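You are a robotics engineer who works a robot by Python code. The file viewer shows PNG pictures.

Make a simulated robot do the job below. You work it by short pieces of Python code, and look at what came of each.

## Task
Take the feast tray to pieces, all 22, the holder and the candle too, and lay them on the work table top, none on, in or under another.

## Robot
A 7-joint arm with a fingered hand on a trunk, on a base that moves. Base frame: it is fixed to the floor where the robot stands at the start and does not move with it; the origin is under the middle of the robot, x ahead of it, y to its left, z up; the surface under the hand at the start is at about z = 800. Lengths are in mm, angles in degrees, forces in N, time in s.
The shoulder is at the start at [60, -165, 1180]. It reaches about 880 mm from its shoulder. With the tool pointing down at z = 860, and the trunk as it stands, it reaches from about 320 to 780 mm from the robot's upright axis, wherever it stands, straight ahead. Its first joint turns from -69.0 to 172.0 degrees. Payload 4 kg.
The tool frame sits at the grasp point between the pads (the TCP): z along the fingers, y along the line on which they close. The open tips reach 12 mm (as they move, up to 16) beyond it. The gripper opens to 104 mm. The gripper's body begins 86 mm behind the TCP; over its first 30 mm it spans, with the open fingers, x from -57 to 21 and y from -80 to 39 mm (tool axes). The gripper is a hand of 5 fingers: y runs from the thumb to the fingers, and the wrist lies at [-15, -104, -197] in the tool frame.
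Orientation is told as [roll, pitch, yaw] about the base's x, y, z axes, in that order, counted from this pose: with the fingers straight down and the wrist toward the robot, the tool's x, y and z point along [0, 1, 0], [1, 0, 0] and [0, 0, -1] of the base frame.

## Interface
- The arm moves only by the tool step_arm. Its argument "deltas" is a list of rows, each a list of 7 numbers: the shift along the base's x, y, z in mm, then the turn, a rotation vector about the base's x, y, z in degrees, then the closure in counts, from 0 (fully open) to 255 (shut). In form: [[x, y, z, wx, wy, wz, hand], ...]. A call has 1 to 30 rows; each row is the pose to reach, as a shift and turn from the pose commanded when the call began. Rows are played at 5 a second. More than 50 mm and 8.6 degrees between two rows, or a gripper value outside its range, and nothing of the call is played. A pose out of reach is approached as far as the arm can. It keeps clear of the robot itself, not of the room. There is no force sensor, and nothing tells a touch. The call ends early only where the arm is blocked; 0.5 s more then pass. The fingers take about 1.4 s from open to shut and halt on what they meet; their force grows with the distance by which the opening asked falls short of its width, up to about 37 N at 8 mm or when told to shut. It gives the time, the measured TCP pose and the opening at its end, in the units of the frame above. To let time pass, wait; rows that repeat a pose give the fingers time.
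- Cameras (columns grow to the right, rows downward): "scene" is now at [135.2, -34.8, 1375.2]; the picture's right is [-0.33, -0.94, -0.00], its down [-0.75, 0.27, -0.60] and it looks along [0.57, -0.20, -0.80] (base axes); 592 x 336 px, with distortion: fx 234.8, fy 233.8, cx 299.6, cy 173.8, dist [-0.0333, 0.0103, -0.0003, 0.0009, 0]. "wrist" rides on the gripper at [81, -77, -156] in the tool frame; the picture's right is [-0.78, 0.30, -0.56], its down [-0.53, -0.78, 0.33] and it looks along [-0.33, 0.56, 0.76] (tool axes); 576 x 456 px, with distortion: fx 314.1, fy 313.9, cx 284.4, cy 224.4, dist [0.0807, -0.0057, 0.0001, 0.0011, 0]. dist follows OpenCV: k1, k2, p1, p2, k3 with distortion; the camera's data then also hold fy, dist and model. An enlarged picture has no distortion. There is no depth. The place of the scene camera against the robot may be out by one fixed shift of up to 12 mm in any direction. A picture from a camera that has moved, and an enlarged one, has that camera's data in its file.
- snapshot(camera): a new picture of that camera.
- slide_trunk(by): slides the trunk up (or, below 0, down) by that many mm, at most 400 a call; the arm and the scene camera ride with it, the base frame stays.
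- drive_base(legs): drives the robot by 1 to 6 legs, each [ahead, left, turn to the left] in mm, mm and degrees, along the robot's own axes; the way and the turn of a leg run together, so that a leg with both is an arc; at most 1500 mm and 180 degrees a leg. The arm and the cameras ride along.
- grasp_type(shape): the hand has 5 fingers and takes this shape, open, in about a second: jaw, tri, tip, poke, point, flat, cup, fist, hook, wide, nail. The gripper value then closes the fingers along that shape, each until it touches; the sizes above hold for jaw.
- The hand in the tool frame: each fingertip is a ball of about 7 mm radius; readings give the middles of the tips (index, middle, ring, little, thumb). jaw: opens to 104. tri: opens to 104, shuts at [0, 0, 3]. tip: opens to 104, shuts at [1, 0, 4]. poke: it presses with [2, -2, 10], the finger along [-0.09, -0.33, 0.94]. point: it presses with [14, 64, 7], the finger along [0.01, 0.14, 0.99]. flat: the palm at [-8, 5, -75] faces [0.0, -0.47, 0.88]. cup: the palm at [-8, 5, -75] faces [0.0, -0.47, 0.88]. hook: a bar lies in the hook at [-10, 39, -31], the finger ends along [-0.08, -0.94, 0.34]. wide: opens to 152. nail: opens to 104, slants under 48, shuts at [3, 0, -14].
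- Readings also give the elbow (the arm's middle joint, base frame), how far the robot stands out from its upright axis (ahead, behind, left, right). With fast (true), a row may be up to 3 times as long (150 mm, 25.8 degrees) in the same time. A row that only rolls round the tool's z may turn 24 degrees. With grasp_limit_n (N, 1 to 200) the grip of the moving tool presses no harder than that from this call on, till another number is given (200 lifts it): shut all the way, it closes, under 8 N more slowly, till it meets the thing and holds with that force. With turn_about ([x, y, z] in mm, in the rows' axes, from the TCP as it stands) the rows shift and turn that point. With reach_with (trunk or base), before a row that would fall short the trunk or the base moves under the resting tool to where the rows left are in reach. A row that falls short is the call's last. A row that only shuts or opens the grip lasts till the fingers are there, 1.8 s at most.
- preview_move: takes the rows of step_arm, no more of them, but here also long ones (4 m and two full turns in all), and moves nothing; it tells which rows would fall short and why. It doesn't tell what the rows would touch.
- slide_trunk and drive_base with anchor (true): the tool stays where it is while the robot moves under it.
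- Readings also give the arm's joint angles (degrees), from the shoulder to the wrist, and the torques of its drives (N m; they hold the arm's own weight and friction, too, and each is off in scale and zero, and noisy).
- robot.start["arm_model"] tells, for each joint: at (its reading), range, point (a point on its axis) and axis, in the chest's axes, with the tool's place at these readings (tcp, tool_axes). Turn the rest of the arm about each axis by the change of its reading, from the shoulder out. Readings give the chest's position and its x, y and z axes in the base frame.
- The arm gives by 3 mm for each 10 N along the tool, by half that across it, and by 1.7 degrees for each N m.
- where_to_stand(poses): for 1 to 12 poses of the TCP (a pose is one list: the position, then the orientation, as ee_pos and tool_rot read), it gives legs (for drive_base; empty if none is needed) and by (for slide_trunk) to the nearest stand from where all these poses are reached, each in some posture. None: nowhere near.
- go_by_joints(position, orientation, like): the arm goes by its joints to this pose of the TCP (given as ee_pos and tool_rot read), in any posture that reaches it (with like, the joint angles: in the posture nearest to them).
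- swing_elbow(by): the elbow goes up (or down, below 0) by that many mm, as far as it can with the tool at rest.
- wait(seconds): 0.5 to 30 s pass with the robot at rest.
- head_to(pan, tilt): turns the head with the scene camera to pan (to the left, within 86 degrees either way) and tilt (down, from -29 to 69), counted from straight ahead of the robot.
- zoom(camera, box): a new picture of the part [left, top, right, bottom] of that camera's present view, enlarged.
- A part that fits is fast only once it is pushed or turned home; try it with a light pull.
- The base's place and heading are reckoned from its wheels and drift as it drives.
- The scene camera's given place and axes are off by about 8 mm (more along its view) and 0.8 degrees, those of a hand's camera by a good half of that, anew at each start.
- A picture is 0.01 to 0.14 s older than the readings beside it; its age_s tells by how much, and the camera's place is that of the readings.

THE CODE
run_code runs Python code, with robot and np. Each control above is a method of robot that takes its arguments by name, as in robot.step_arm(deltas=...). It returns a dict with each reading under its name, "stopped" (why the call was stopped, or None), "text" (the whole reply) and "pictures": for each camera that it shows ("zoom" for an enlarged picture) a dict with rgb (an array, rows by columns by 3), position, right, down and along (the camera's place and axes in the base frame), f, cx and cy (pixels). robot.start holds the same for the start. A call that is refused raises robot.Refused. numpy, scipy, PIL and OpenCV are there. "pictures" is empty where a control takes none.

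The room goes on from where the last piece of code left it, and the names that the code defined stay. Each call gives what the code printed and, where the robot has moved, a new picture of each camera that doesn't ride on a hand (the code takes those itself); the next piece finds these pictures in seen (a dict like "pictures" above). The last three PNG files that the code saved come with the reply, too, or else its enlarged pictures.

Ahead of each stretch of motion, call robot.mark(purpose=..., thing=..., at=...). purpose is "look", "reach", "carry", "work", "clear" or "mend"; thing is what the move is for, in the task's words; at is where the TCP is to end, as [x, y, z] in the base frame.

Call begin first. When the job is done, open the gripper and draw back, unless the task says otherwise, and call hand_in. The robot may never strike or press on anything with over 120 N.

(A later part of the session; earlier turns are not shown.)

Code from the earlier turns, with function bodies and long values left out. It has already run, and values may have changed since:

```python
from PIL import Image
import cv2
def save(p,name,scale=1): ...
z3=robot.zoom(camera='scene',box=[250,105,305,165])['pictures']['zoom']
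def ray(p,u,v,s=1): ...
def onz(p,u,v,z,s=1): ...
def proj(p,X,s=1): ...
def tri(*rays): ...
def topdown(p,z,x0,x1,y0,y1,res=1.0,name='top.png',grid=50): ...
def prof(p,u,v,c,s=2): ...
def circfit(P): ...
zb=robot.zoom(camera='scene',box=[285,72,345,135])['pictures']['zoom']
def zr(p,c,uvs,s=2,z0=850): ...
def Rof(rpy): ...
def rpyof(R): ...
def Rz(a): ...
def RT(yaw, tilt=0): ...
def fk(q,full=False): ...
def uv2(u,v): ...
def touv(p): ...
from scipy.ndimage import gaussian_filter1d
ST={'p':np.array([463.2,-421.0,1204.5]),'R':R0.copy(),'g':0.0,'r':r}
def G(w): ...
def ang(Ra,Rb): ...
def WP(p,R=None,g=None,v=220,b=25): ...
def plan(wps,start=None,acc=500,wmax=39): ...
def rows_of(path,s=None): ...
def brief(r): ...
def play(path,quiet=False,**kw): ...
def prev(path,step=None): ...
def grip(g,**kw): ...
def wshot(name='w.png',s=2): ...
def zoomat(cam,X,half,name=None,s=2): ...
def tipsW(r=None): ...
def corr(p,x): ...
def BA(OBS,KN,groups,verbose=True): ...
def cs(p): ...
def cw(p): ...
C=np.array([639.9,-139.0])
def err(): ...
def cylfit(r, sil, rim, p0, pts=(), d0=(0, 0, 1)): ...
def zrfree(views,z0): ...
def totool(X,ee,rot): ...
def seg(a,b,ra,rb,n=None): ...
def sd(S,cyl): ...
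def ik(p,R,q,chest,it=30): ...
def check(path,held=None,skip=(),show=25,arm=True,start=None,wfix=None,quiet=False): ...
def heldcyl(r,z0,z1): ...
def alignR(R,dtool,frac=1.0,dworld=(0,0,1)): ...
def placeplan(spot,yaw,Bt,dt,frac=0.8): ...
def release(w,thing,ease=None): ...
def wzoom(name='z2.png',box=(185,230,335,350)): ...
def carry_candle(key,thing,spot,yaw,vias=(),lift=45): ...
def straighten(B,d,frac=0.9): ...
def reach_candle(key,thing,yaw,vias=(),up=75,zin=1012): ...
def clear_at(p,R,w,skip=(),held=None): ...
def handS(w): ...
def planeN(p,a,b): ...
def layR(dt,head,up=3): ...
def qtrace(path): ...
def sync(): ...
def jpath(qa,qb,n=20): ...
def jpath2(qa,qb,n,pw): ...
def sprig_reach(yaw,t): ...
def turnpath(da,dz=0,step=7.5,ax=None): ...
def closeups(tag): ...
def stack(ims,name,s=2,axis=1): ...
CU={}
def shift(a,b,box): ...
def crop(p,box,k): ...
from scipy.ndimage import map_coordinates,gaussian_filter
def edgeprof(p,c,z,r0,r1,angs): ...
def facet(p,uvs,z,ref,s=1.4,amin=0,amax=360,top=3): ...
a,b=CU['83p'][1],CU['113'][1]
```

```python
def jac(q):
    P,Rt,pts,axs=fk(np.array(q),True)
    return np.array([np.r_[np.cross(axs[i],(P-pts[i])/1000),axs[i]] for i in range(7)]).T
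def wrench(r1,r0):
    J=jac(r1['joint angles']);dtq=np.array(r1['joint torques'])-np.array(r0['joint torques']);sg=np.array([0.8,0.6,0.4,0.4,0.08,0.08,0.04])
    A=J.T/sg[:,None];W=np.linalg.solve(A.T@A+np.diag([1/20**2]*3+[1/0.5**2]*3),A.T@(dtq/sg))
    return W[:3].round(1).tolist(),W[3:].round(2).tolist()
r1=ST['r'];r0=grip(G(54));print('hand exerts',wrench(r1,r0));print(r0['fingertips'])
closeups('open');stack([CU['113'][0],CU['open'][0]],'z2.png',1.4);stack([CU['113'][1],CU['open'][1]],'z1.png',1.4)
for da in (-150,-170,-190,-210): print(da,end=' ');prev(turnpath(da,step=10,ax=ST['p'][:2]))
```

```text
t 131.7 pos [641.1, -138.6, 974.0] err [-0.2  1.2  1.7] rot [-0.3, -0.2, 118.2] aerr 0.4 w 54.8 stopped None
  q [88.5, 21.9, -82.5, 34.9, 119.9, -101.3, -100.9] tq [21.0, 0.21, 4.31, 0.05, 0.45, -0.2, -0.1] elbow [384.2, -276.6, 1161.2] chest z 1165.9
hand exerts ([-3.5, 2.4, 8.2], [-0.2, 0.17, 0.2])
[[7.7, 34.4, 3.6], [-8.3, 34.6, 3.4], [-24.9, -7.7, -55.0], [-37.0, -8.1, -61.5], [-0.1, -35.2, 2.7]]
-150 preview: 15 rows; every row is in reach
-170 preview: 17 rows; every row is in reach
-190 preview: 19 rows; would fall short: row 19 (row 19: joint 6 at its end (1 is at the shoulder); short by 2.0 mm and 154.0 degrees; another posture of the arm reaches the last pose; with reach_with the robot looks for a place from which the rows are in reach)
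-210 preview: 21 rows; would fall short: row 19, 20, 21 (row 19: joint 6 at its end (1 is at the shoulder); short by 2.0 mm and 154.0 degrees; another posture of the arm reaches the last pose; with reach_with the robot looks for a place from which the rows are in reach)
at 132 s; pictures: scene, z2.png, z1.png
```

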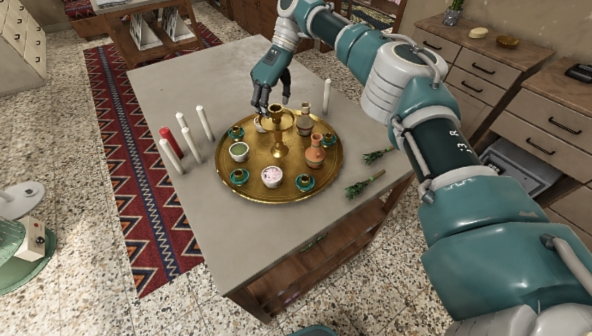

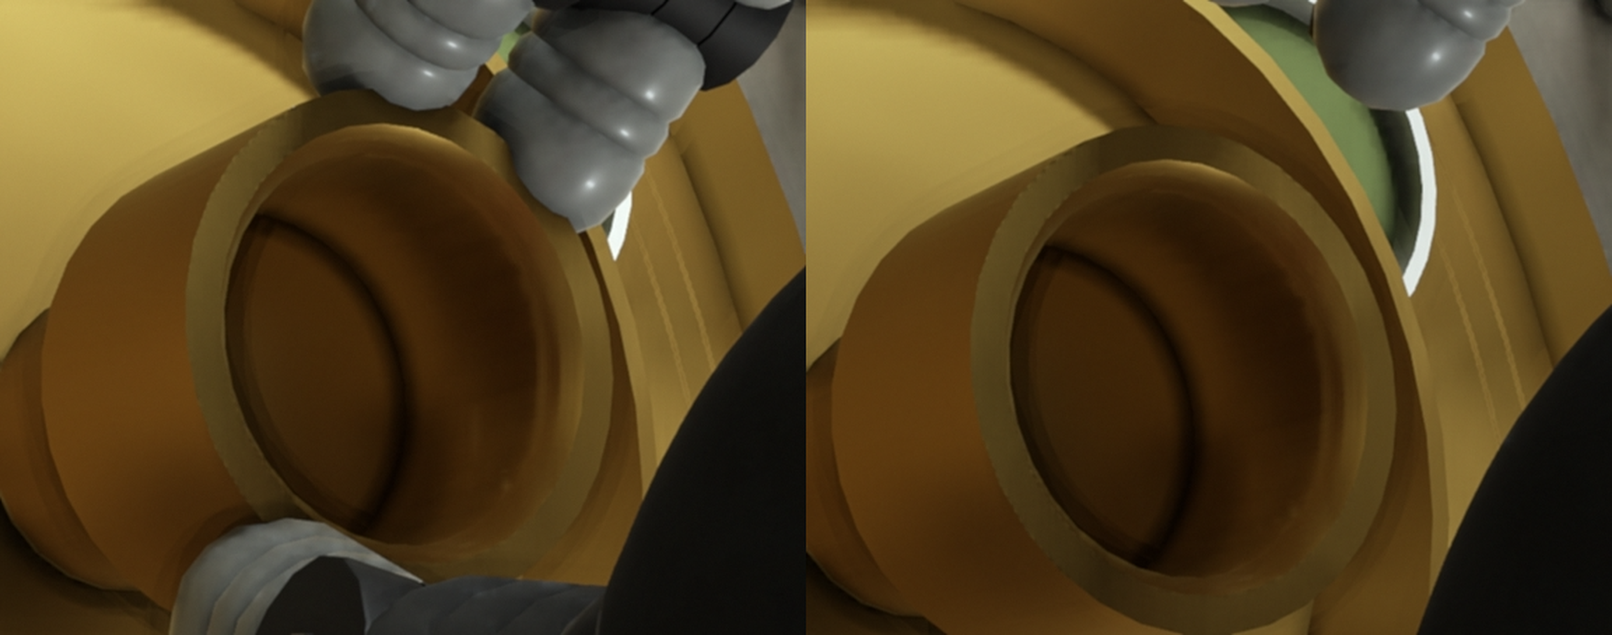

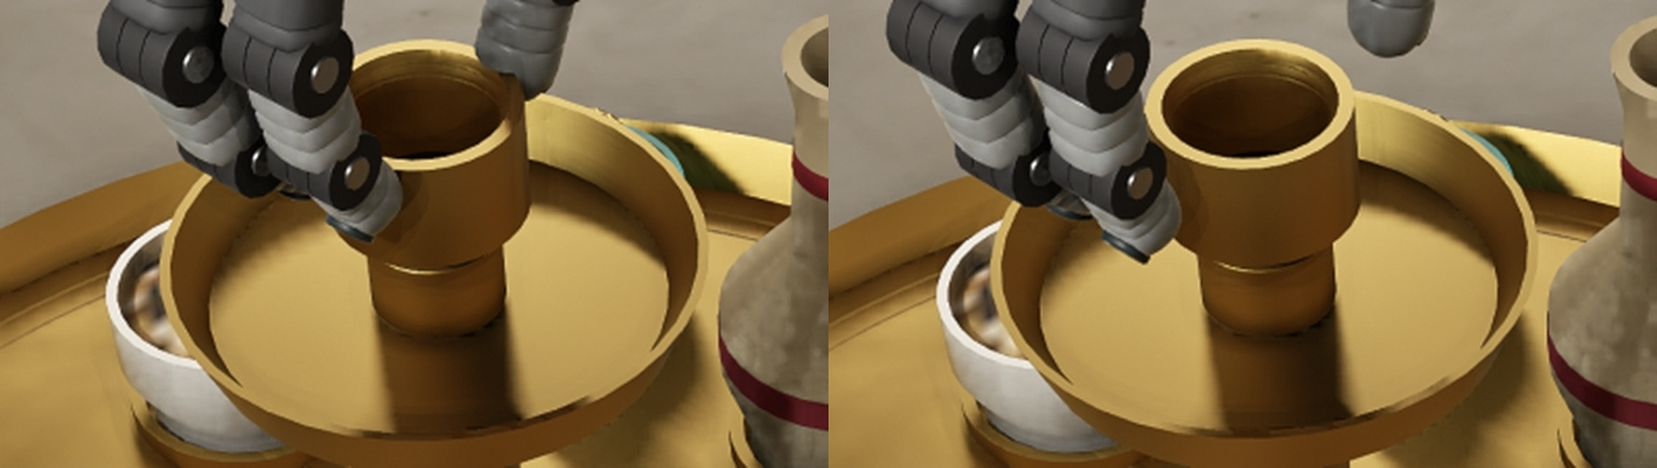

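```python
def unwrap(p,c,r,z0,z1,a0,a1,ref):
    A,Z=np.meshgrid(np.radians(np.linspace(a0,a1,700)+ref),np.linspace(z1,z0,110))
    X=np.stack([c[0]+r*np.cos(A),c[1]+r*np.sin(A),Z],-1).reshape(-1,3);uv=proj(p,X).reshape(A.shape+(2,)).astype(np.float32)
    g=cv2.remap(p['rgb'].astype(np.float32).sum(2),uv[...,0],uv[...,1],cv2.INTER_CUBIC)
    g=np.log(np.maximum(g,1));h=gaussian_filter(g,1.5)-gaussian_filter(g,(1.5,14));return h
ims=[];HH={}
for tag,yaw,uvs in [('30',35.3,[(246,265),(410,96),(607,340),(440,519),(290,440),(310,128)]),('83',88.1,[(234,290),(395,114),(596,350),(430,538),(280,460),(300,146)]),('83p',88.2,[(234,290),(395,114),(596,350),(430,538),(280,460),(300,146)]),('113',118.3,[(224,298),(385,124),(584,360),(420,546),(270,468),(290,154)]),('open',118.2,[(204,335),(365,160),(557,390),(395,577),(250,498),(270,188)])]:
    p=CU[tag][0];c0,r0,_=facet(p,uvs,971.5,yaw)
    h=unwrap(p,c0,15.7,957,971,-130,40,yaw);HH[tag]=h
    im=np.clip(128+h*2500,0,255).astype(np.uint8);cv2.putText(im,tag,(3,14),0,0.5,255,1);ims.append(im);ims.append(np.zeros((4,700),np.uint8))
Image.fromarray(np.concatenate(ims,0)).resize((1400,len(ims)*114),Image.LANCZOS).save('z1.png')
```

```text
at 132 s; pictures: z1.png
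```

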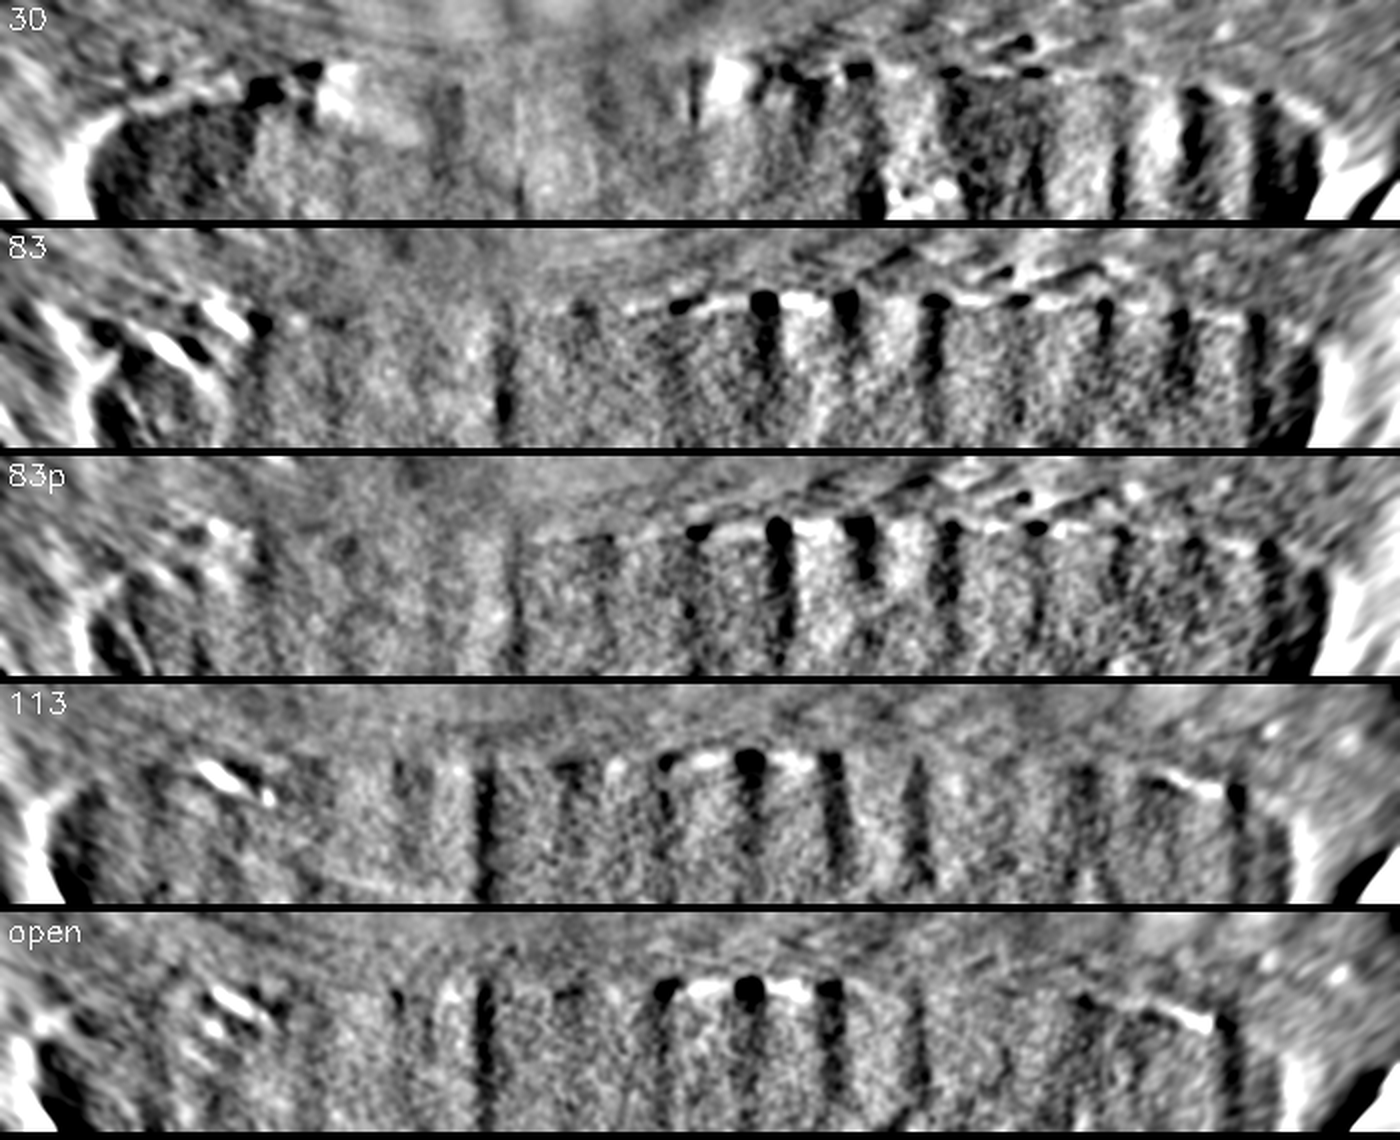

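```python
def zedge(p,r,zc,half=2.0,sign=1,aw=14):
    a0=np.arctan2(p['position'][1]-C[1],p['position'][0]-C[0]);zs=np.linspace(zc-half,zc+half,161);g=gaussian_filter(p['rgb'].astype(float).sum(2),0.7);acc=np.zeros(161)
    for a in a0+np.radians(np.linspace(-aw,aw,15))-np.radians(8)*0:
        uv=proj(p,np.c_[np.full(161,C[0]+r*np.cos(a)),np.full(161,C[1]+r*np.sin(a)),zs]);acc+=map_coordinates(g,[uv[:,1],uv[:,0]],order=3)
    gr=np.maximum(sign*np.gradient(acc),0)**3;return (zs*gr).sum()/gr.sum()
for tag,p in [('start',cs(z3)),('start2',cs(zb))]+[(t,CU[t][1]) for t in ('30','83','83p','113','open')]:
    a=zedge(p,19,971,3,1);b=zedge(p,52,937,3.5,1,8);c_=zedge(p,12.6,937,3,1);f=zedge(p,52,925,4,-1,8) if tag!='start2' else 0
    print(tag,np.round([a,b,c_,f],2).tolist(),'holder-dish',round(a-b,2),'line-dish',round(c_-b,2))
```

```text
start [970.7, 937.7, 934.85, 922.76] holder-dish 32.99 line-dish -2.85
start2 [970.38, 938.82, 934.81, 0.0] holder-dish 31.56 line-dish -4.01
code75:5: RuntimeWarning: invalid value encountered in scalar divide
  gr=np.maximum(sign*np.gradient(acc),0)**3;return (zs*gr).sum()/gr.sum()
30 [971.82, 937.73, 935.31, nan] holder-dish 34.09 line-dish -2.42
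83 [971.9, 938.43, 934.96, nan] holder-dish 33.46 line-dish -3.48
83p [971.93, 936.83, 934.91, nan] holder-dish 35.1 line-dish -1.92
113 [972.06, 937.42, 935.19, nan] holder-dish 34.65 line-dish -2.23
open [972.15, 938.46, 934.86, nan] holder-dish 33.69 line-dish -3.6
at 132 s; pictures: none, as the robot has not moved
```

```python
def elev(p,z0,z1,hw,k=12,c=None):
    c=C if c is None else c
    n=np.array([c[0]-p['position'][0],c[1]-p['position'][1]]);n/=np.linalg.norm(n);lat=np.array([n[1],-n[0]])
    L,Z=np.meshgrid(np.arange(-hw,hw,1/k),np.arange(z1,z0,-1/k));X=np.stack([c[0]+L*lat[0],c[1]+L*lat[1],Z],-1).reshape(-1,3)
    uv=proj(p,X).reshape(L.shape+(2,)).astype(np.float32);im=cv2.remap(p['rgb'],uv[...,0],uv[...,1],cv2.INTER_CUBIC)
    for z in np.arange(np.ceil(z0/10)*10,z1,10): r_=int((z1-z)*k);im[r_:r_+1,::6]=(0,255,255);cv2.putText(im,str(int(z)),(2,r_-2),0,0.45,(0,255,255),1)
    return im
stack([elev(cs(z3),905,995,24,9),elev(CU['30'][1],905,995,24,9),elev(CU['open'][1],905,995,24,9)],'z1.png',1)
```

```text
at 132 s; pictures: z1.png
```

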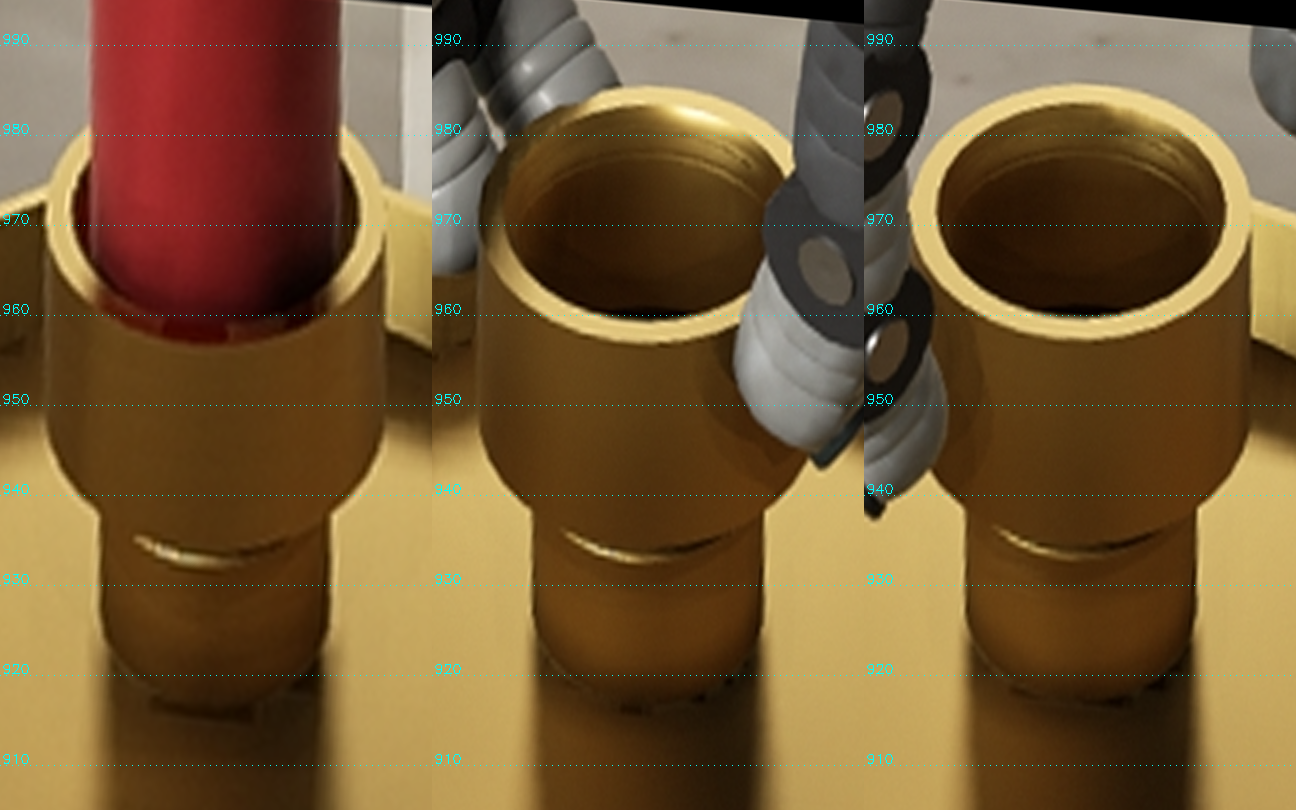

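```python
def roll(da,step=14):
    n=int(np.ceil(abs(da)/step))+1;ts=np.linspace(0,1,n+1)[1:];ts=0.75*ts+0.25*(ts*ts*(3-2*ts))
    return [(ST['p'].copy(),Rz(da*t)@ST['R'],ST['g']) for t in ts]
def yawof(R): return rpyof(R)[2]
robot.mark(purpose='work',thing='the holder',at=[*C,962])
hp=np.array([640.8,-139.6,962.5])
first=plan([WP(hp,Rz(-8)@ST['R'],v=60)]);s0=dict(ST)
ST.update(p=first[-1][0],R=first[-1][1]);second=roll(-45-yawof(ST['R']));ST.update(p=s0['p'],R=s0['R'])
path=first+second
check(path,skip=('holder','dish'),show=30)
if prev(path):
    rfree=play(path)
    r=grip(255,grasp_limit_n=24);print(r['fingertips']);closeups('g2')
    play(turnpath(20,dz=0.5,step=5,ax=ST['p'][:2]));print(ST['r']['fingertips']);closeups('g2+20')
    stack([CU['g2'][0],CU['g2+20'][0]],'z1.png',1.4);stack([CU['g2'][2],CU['g2+20'][2]],'z2.png',1.4)
```

```text
clearance [(28, 'thumb', 'stem', 13), (29, 'fing', 'stem', 4)] | q end [  97.   32. -101.   88.   60.  -90.  103.]
preview: 18 rows; every row is in reach
t 136.6 pos [640.0, -138.8, 963.3] err [-0.8  0.8  0.8] rot [-0.1, 0.4, -44.9] aerr 0.4 w 54.8 stopped None
  q [100.7, 30.8, -106.2, 88.4, 63.4, -87.9, 104.3] tq [17.75, -0.98, 6.76, -2.18, -0.96, -0.16, -0.12] elbow [357.4, -322.8, 1217.3] chest z 1166.2
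t 139.1 pos [640.2, -138.8, 963.1] err [-0.6  0.8  0.6] rot [-0.1, 0.5, -44.8] aerr 0.5 w 28.9 stopped None
  q [100.7, 30.9, -106.1, 88.5, 63.5, -87.9, 104.2] tq [19.81, 0.42, 7.38, -2.36, -1.26, -0.46, -0.07] elbow [356.1, -321.7, 1215.6] chest z 1166.2
[[8.5, 24.1, 4.3], [-9.2, 23.5, 2.9], [-25.1, -6.6, -64.9], [-35.9, -7.0, -68.4], [0.4, -20.5, 3.6]]
t 140.3 pos [639.2, -140.5, 963.0] err [-1.6 -0.9  0. ] rot [-0.2, 0.4, -25.0] aerr 0.4 w 29.0 stopped None
  q [100.6, 37.0, -105.4, 93.9, 60.5, -76.7, 87.6] tq [19.61, -1.29, 8.78, -1.22, -0.92, 0.4, -0.1] elbow [337.7, -351.5, 1216.1] chest z 1166.3
[[8.5, 24.1, 4.3], [-8.2, 22.7, 3.8], [-25.1, -3.5, -66.5], [-37.8, -5.6, -70.4], [0.7, -20.8, 3.0]]
at 140 s; pictures: scene, z1.png, z2.png
```

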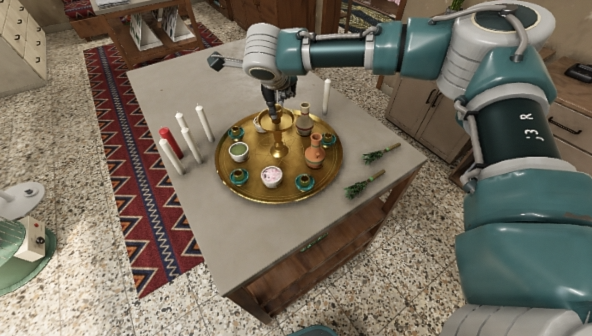

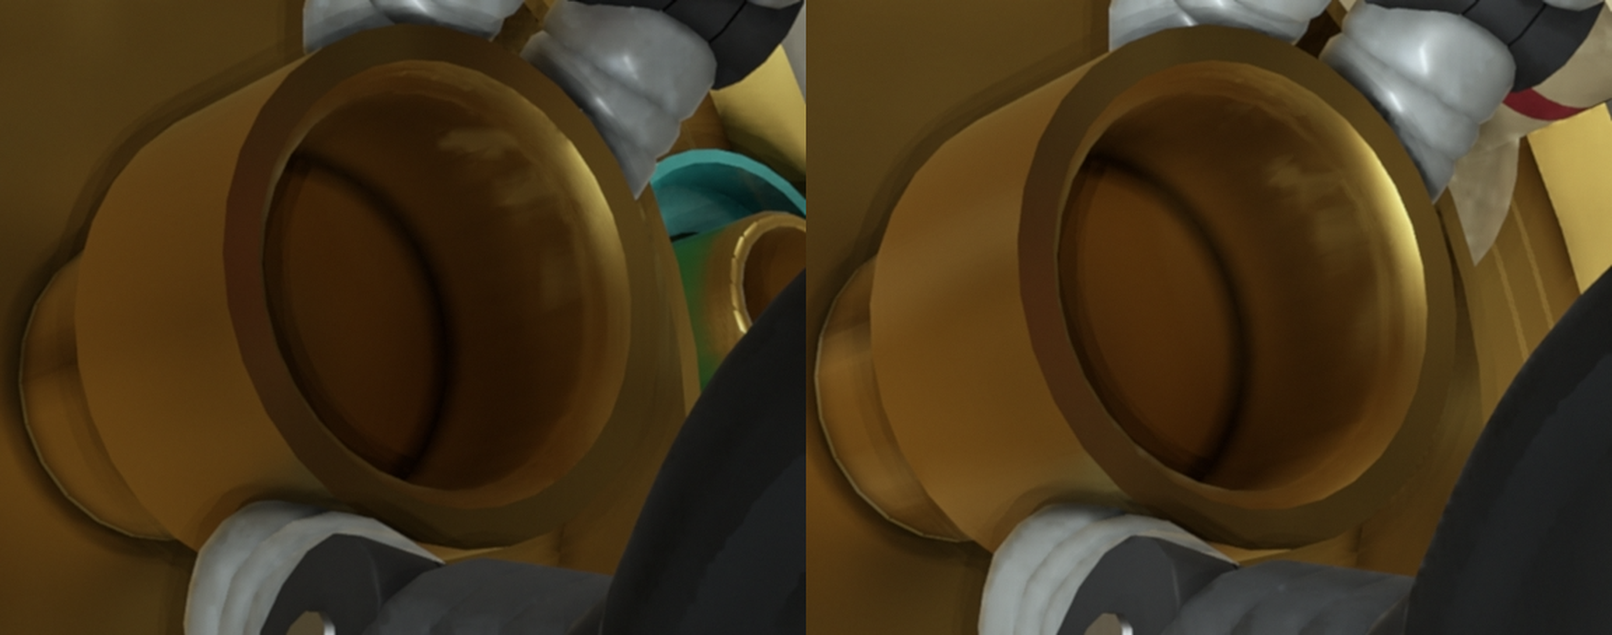

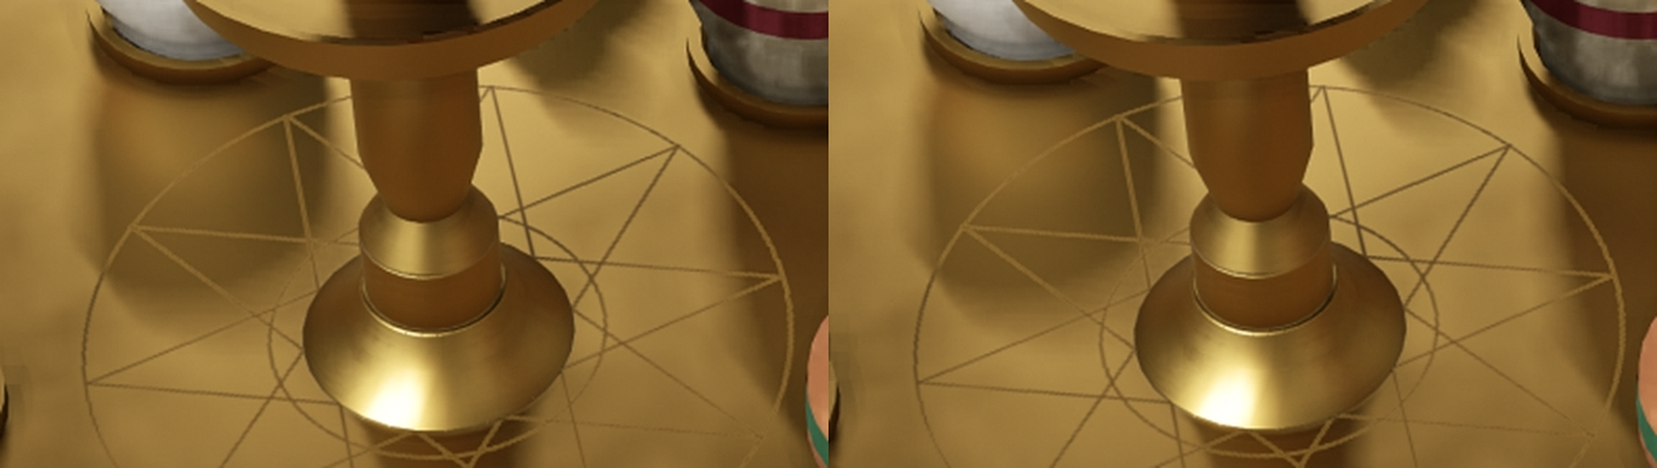

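```python
p1=turnpath(16,dz=3,step=8,ax=ST['p'][:2]);s0=dict(ST);ST.update(p=p1[-1][0],R=p1[-1][1]);p2=turnpath(120,dz=0.5,step=8,ax=ST['p'][:2]);ST.update(p=s0['p'],R=s0['R'])
if prev(p1+p2): play(p1+p2);print(ST['r']['fingertips'])
closeups('270')
a,b=CU['113'][1],CU['270'][1]
for nm,box in [('holder rim back',(280,22,330,42)),('holder rim front',(315,105,345,130)),('cup bottom/line',(290,178,345,205)),('neck foot',(275,228,345,250)),('dish rim',(200,285,400,330)),('jug',(540,20,585,90))]:
    print(nm,shift(a,b,box))
stack([elev(CU['open'][1],905,995,24,9),elev(b,905,995,24,9)],'z1.png',1);stack([CU['g2+20'][0],CU['270'][0]],'z2.png',1.4);stack([CU['g2'][2],CU['270'][2]],'z3.png',1.4)
```

```text
preview: 17 rows; every row is in reach
t 144.2 pos [643.7, -139.8, 963.5] err [ 2.9 -0.2 -3. ] rot [-0.7, 0.0, 111.1] aerr 0.7 w 27.1 stopped None
  q [88.2, 26.3, -84.6, 42.3, 122.2, -94.0, -93.8] tq [24.27, -1.05, 6.85, 1.4, 1.91, -2.07, 0.26] elbow [374.3, -295.0, 1159.0] chest z 1165.2
[[9.4, 23.0, 4.0], [-8.4, 22.2, 3.1], [-25.1, -3.5, -66.5], [-37.8, -5.6, -70.4], [0.3, -21.7, 2.7]]
holder rim back (4.0, -1.25, 0.98)
holder rim front (3.75, -1.25, 1.0)
cup bottom/line (2.0, -0.5, 0.97)
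neck foot (2.25, 0.25, 0.97)
dish rim (2.0, 1.0, 0.99)
jug (1.75, 0.25, 1.0)
at 144 s; pictures: scene, z1.png, z2.png, z3.png
```

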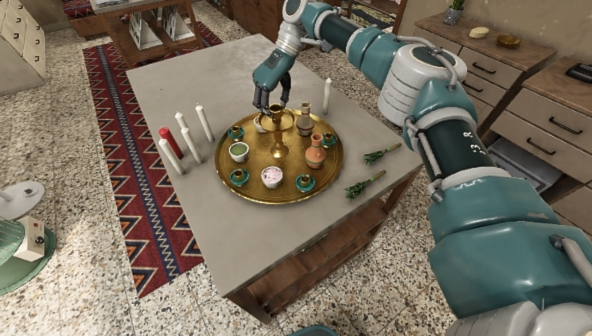

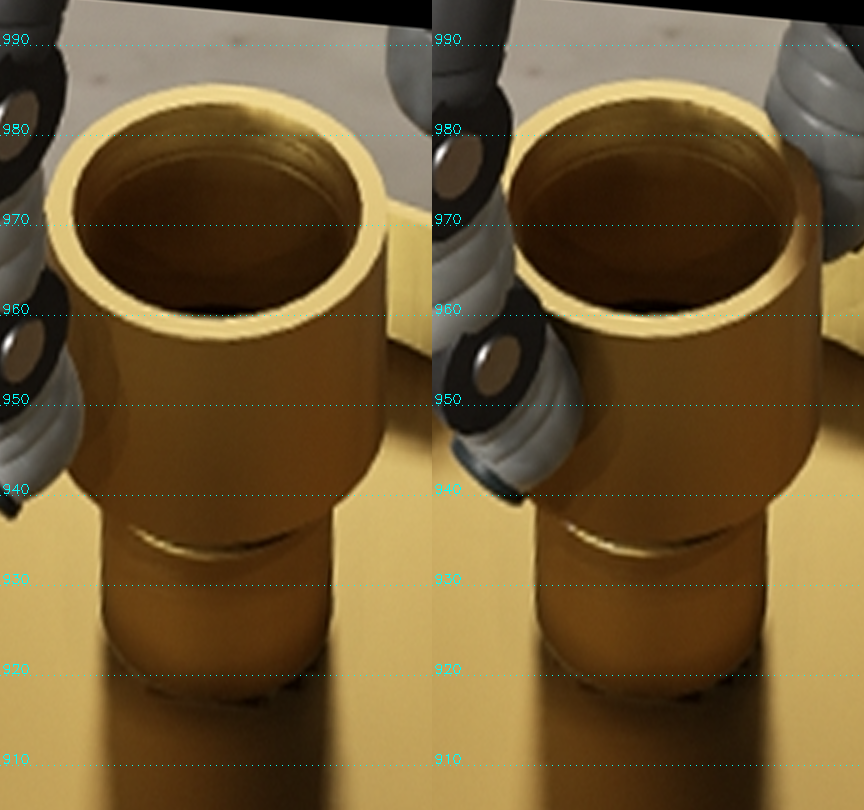

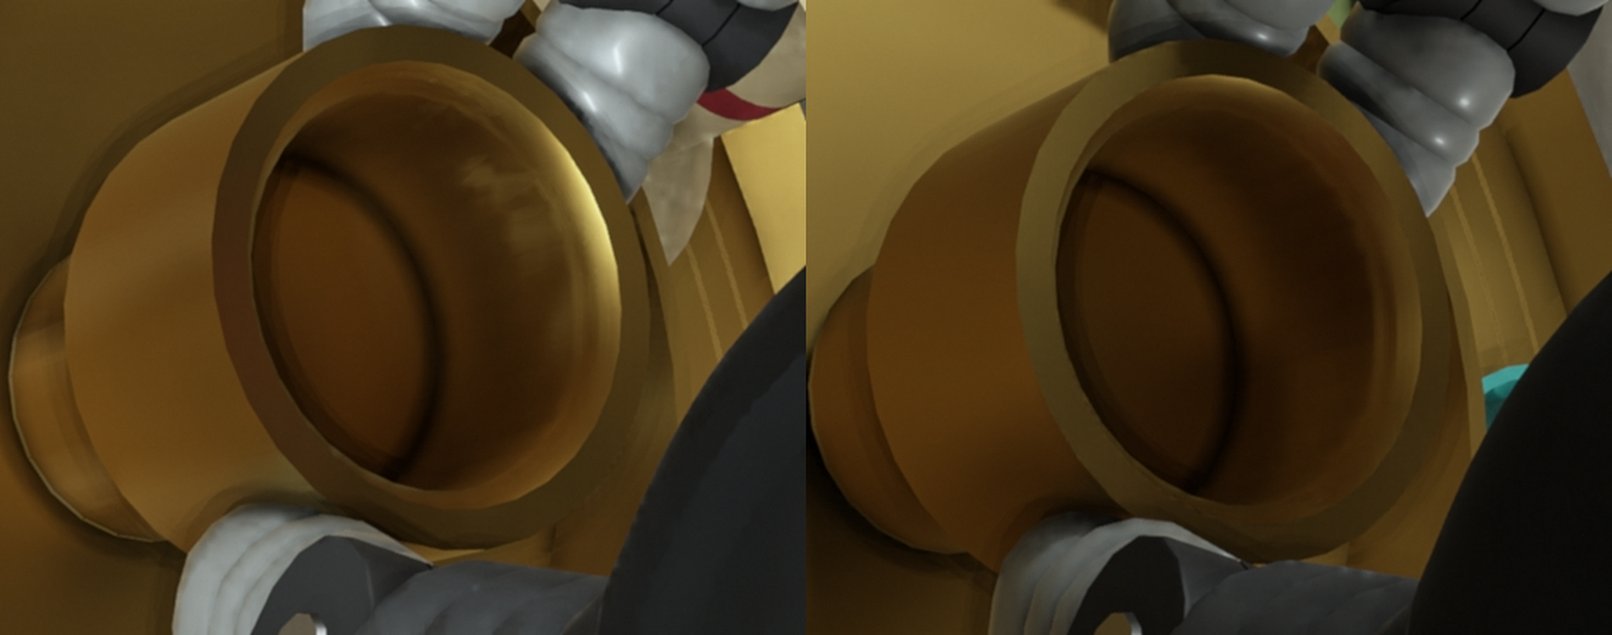

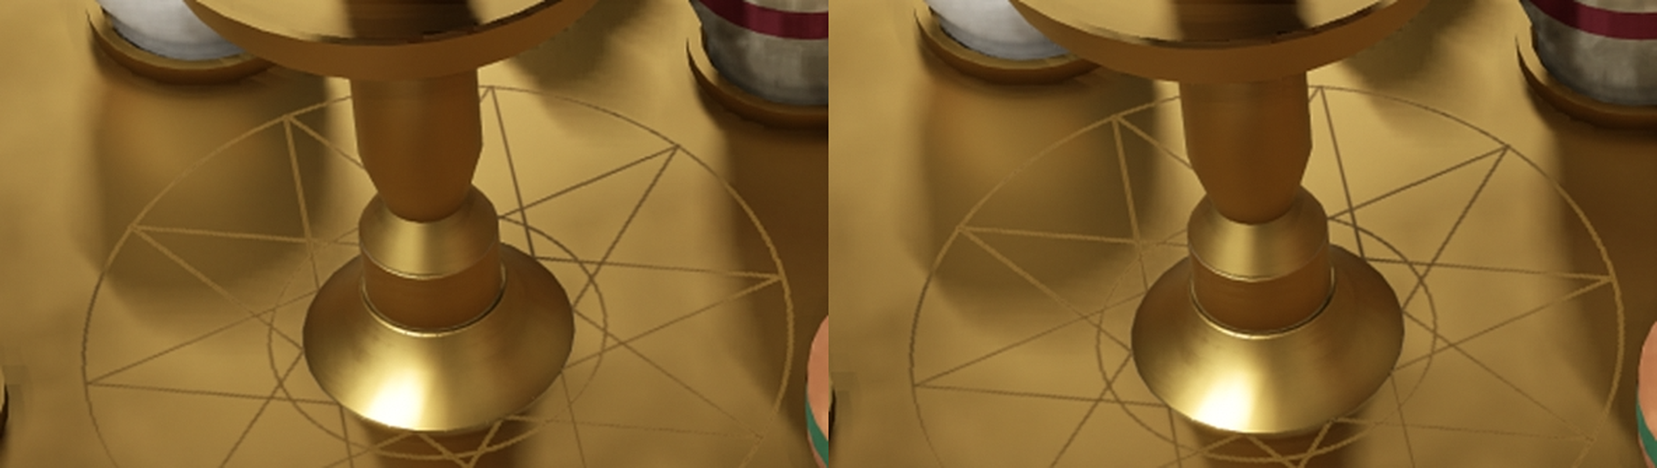

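```python
def backstroke(tag,y0=-48,z=962.5):
    play([(ST['p']+[0,0,-3],ST['R'],ST['g']),(ST['p']+[0,0,-3],ST['R'],G(50))],quiet=True)
    closeups(tag)
    path=roll(y0-yawof(ST['R']),16)
    if prev(path): play(path)
backstroke('open2')
a,b=CU['open'][1],CU['open2'][1]
for nm,box in [('holder rim back',(280,22,330,42)),('holder rim front',(295,105,345,130)),('cup bottom/line',(290,178,345,205)),('neck foot',(275,228,345,250)),('dish rim',(200,285,400,330)),('jug',(540,20,585,90))]:
    print(nm,shift(a,b,box))
stack([elev(CU['30'][1],915,990,22,11),elev(a,915,990,22,11),elev(b,915,990,22,11)],'z1.png',1)
```

```text
preview: 11 rows; every row is in reach
t 149.1 pos [639.6, -139.6, 963.4] err [-1.2  0.  -0.1] rot [0.1, 0.1, -47.6] aerr 0.4 w 51.6 stopped None
  q [102.3, 29.6, -108.4, 87.6, 65.3, -88.2, 107.1] tq [17.95, -1.02, 6.5, -2.38, -0.94, -0.19, -0.12] elbow [360.9, -316.0, 1223.2] chest z 1166.2
holder rim back (0.5, -1.25, 0.98)
holder rim front (-0.75, -1.0, 0.99)
cup bottom/line (-0.75, -1.0, 0.91)
neck foot (-0.25, 0.0, 0.97)
dish rim (-0.75, 0.75, 0.99)
jug (-0.5, 0.5, 0.98)
at 149 s; pictures: scene, z1.png
```

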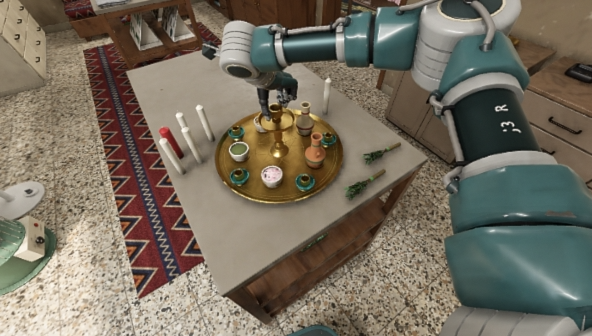

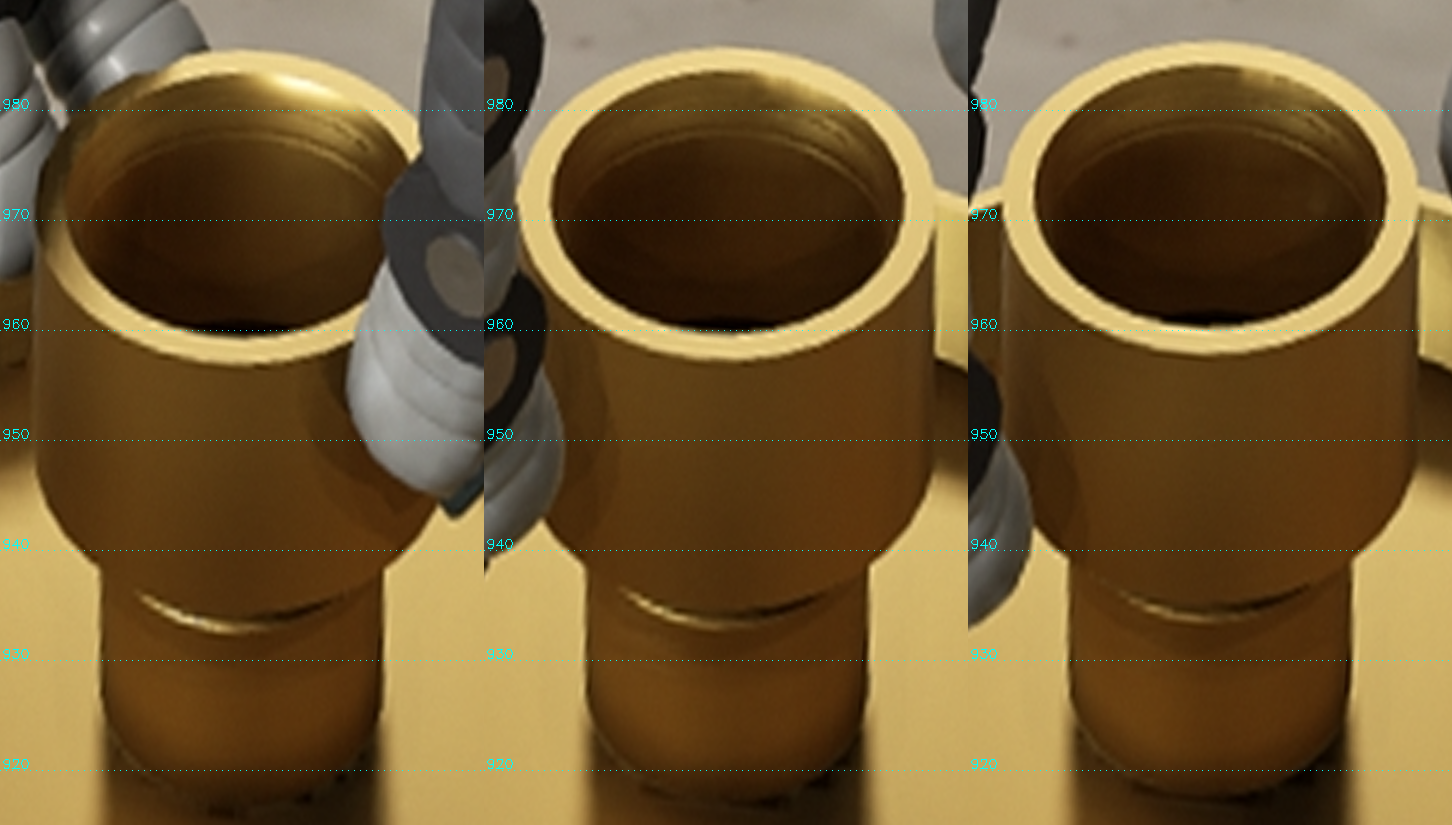

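```python
REF=CU['open'][1]
def rise(tag):
    b=CU[tag][1];h=shift(REF,b,(315,105,345,130));j=shift(REF,b,(540,20,585,90));return round(-(h[1]-j[1])/3.2,2),h[2]
def stroke(tag,y1=112,lim=16):
    grip(255,grasp_limit_n=lim) ;z0=ST['r']['ee_pos'][2]
    p1=turnpath(8,dz=3,step=8,ax=ST['p'][:2]);s0=dict(ST);ST.update(p=p1[-1][0],R=p1[-1][1]);p2=roll(y1-yawof(ST['R']),12);ST.update(p=s0['p'],R=s0['R'])
    assert prev(p1+p2)
    r=play(p1+p2);closeups(tag);print(tag,'rise since 113 deg',rise(tag),'z',z0,r['ee_pos'][2]);return err()[2]
robot.mark(purpose='work',thing='the holder',at=[*C,965])
e=stroke('430')
stack([elev(REF,905,995,24,9),elev(CU['430'][1],905,995,24,9)],'z1.png',1);stack([CU['g2'][2],CU['430'][2]],'z3.png',1.4)
```

```text
t 150.6 pos [639.4, -139.3, 963.6] err [-1.4  0.3  0.1] rot [0.1, 0.0, -47.5] aerr 0.5 w 32.5 stopped None
  q [102.3, 29.6, -108.4, 87.6, 65.3, -88.2, 107.1] tq [18.05, -0.68, 6.53, -2.59, -1.01, -0.14, -0.12] elbow [360.9, -316.0, 1223.2] chest z 1166.2
preview: 15 rows; every row is in reach
t 154.3 pos [644.6, -140.6, 964.7] err [ 3.8 -1.  -1.8] rot [-0.8, -0.1, 112.1] aerr 0.8 w 28.4 stopped None
  q [88.6, 25.8, -85.7, 41.3, 123.2, -94.3, -95.1] tq [22.74, -1.92, 6.34, 1.59, 1.72, -1.21, 0.16] elbow [376.4, -297.1, 1159.4] chest z 1165.7
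430 rise since 113 deg (0.47, 1.0) z 963.6 964.7
at 154 s; pictures: scene, z1.png, z3.png
```

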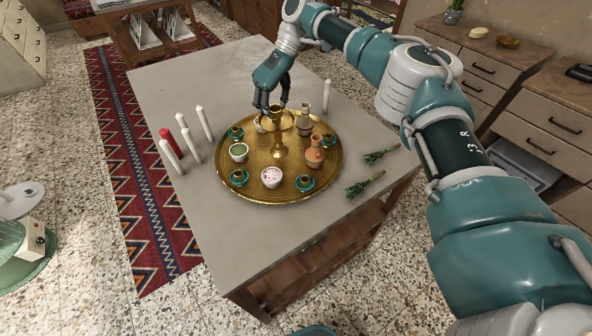

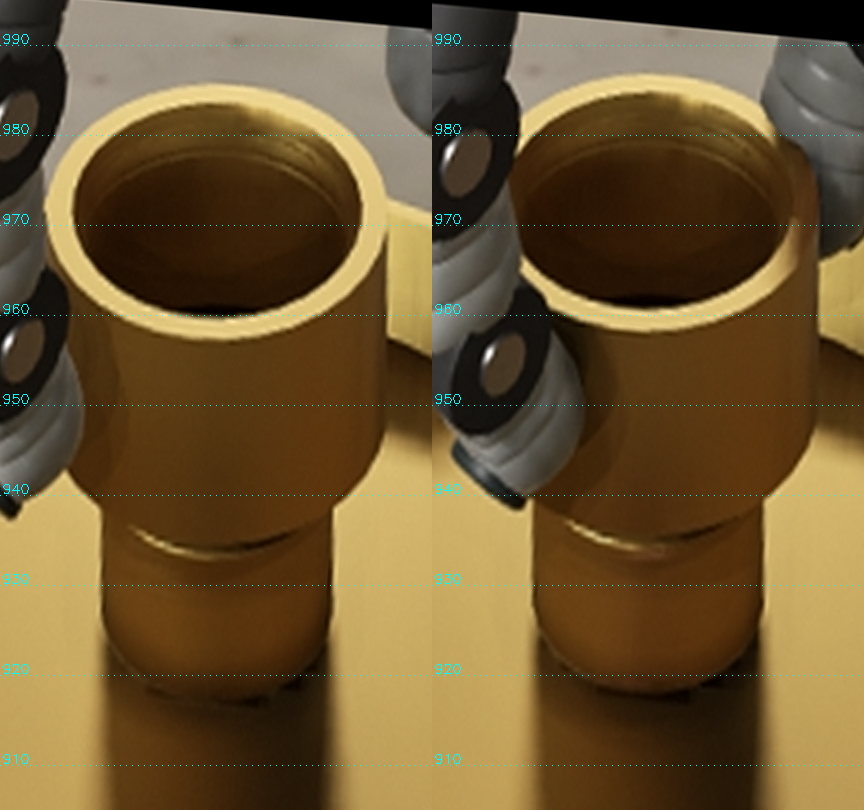

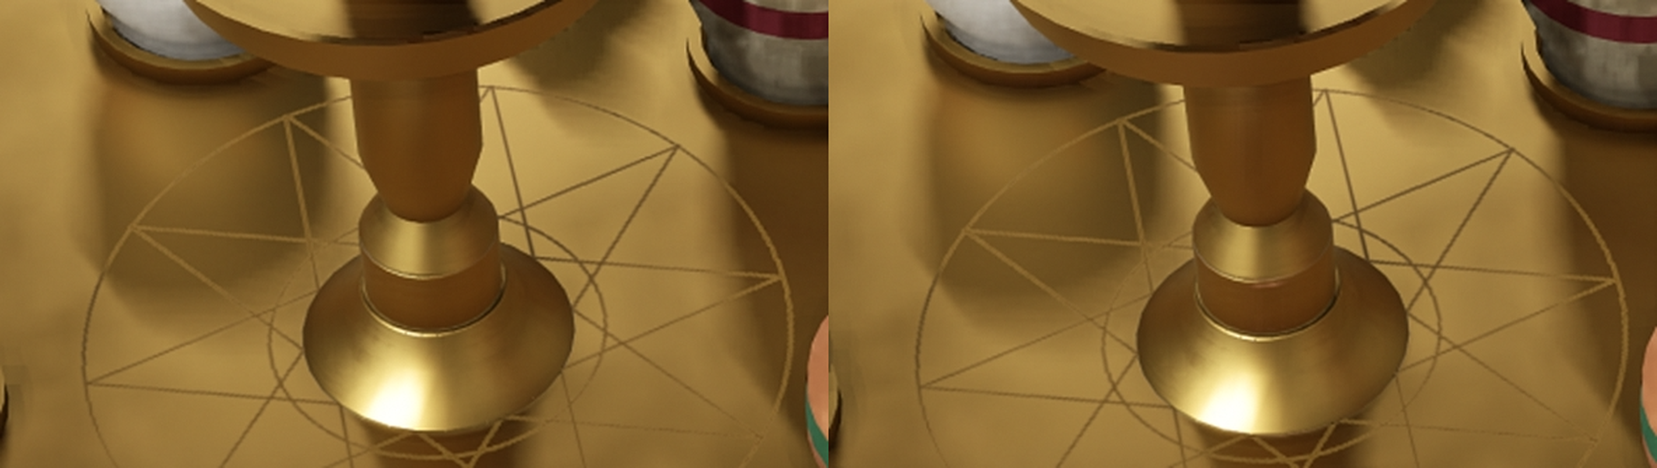

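```python
def rimz(tag):
    p=CU[tag][1];return round(zedge(p,19,973,5,1,10),2)
def backstroke(tag,y0=-50,hp=None):
    p=ST['p']+[0,0,-3] if hp is None else np.array(hp,float)
    play([(p,ST['R'],ST['g']),(p,ST['R'],G(48))],quiet=True)
    closeups(tag)
    path=roll(y0-yawof(ST['R']),16)
    assert prev(path);play(path,quiet=True)
print([ (t,rimz(t)) for t in ('30','open','270','open2','430')])
backstroke('open3',hp=[643,-140.3,963.5])
e=stroke('595',116);print(rimz('open3'),rimz('595'))
stack([elev(REF,905,995,24,9),elev(CU['open3'][1],905,995,24,9),elev(CU['595'][1],905,995,24,9)],'z1.png',1)
```

```text
[('30', np.float64(971.83)), ('open', np.float64(972.15)), ('270', np.float64(972.51)), ('open2', np.float64(972.69)), ('430', np.float64(973.15))]
preview: 12 rows; every row is in reach
t 161.7 pos [642.2, -140.6, 964.6] err [-0.8 -0.3  1.1] rot [-0.3, 0.2, -49.4] aerr 0.7 w 30.9 stopped None
  q [103.2, 28.4, -110.6, 86.0, 67.2, -87.6, 108.4] tq [19.13, -1.24, 7.22, -3.2, -1.35, 0.14, -0.03] elbow [362.6, -310.3, 1231.5] chest z 1167.5
preview: 16 rows; every row is in reach
t 165.4 pos [644.7, -138.8, 965.7] err [ 1.7  1.5 -0.8] rot [0.0, -0.1, 116.2] aerr 0.2 w 28.2 stopped None
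  q [88.2, 22.4, -85.9, 35.4, 122.5, -98.3, -100.5] tq [24.6, 0.77, 5.29, -0.35, 0.84, -0.97, 0.02] elbow [383.1, -273.4, 1165.4] chest z 1172.4
595 rise since 113 deg (0.23, 0.99) z 964.6 965.7
973.18 973.65
at 165 s; pictures: scene, z1.png
```

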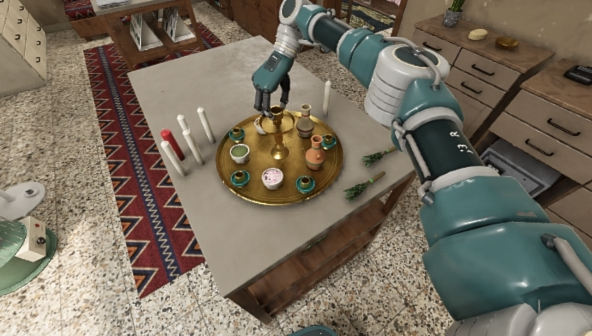

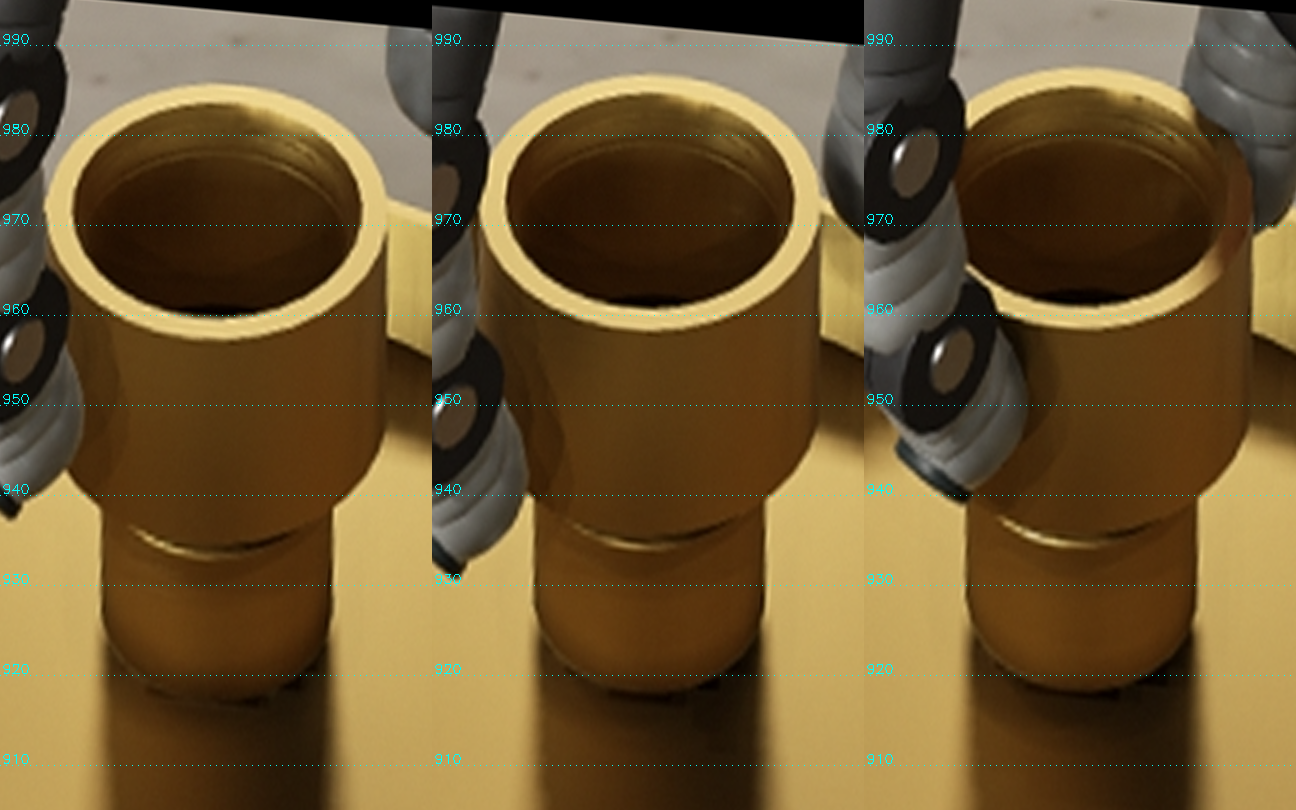

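```python
def rimz(tag):
    p=CU[tag][1];return round(float(zedge(p,19,977,8,1,10)),2)
def stroke(tag,y1=116,lim=16,pull=3.5):
    play([(ST['p'].copy(),ST['R'].copy(),255)],quiet=True,grasp_limit_n=lim)
    p1=turnpath(8,dz=pull,step=8,ax=ST['p'][:2]);s0=dict(ST);ST.update(p=p1[-1][0],R=p1[-1][1]);p2=roll(y1-yawof(ST['R']),13);ST.update(p=s0['p'],R=s0['R'])
    assert prev(p1+p2)
    r=play(p1+p2);closeups(tag)
tot=595;last=rimz('595');print(last)
for k in range(3):
    backstroke('o%d'%tot,hp=[643.2,-140.1,963.5+(last-973.2)])
    tot+=166;stroke(str(tot));z=rimz(str(tot));print(tot,'rim',z)
    jump=z-last;last=z
    if jump>1.2 or jump<0.2: break
stack([elev(REF,905,995,24,9),elev(CU[str(tot)][1],905,995,24,9)],'z1.png',1);stack([CU['g2'][2],CU[str(tot)][2]],'z3.png',1.4)
```

```text
973.65
preview: 12 rows; every row is in reach
preview: 15 rows; every row is in reach
t 176.5 pos [642.3, -138.6, 965.3] err [-0.9  1.5 -2.1] rot [-0.2, -0.1, 116.1] aerr 0.2 w 28.2 stopped None
  q [86.5, 22.7, -83.1, 36.1, 120.0, -98.0, -100.3] tq [25.8, -0.41, 6.19, 0.31, 1.17, 0.01, -0.14] elbow [381.2, -277.5, 1162.4] chest z 1182.6
761 rim 974.37
preview: 12 rows; every row is in reach
preview: 15 rows; every row is in reach
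t 187.9 pos [643.7, -139.6, 967.2] err [ 0.5  0.5 -1. ] rot [0.2, -0.1, 116.4] aerr 0.5 w 27.6 stopped None
  q [86.2, 22.3, -81.9, 35.5, 118.7, -98.8, -100.3] tq [27.95, 0.96, 6.88, 0.35, 1.5, -0.99, 0.04] elbow [382.6, -275.5, 1164.4] chest z 1182.7
927 rim 974.71
preview: 12 rows; every row is in reach
preview: 15 rows; every row is in reach
t 199.3 pos [643.0, -140.7, 966.9] err [-0.2 -0.6 -1.6] rot [0.0, 0.0, 116.3] aerr 0.3 w 28.6 stopped None
  q [86.9, 22.7, -84.8, 35.9, 121.1, -97.7, -100.9] tq [27.1, 0.1, 6.59, -0.06, 1.04, -0.04, -0.14] elbow [380.8, -278.7, 1171.0] chest z 1185.0
1093 rim 975.02
at 199 s; pictures: scene, z1.png, z3.png
```

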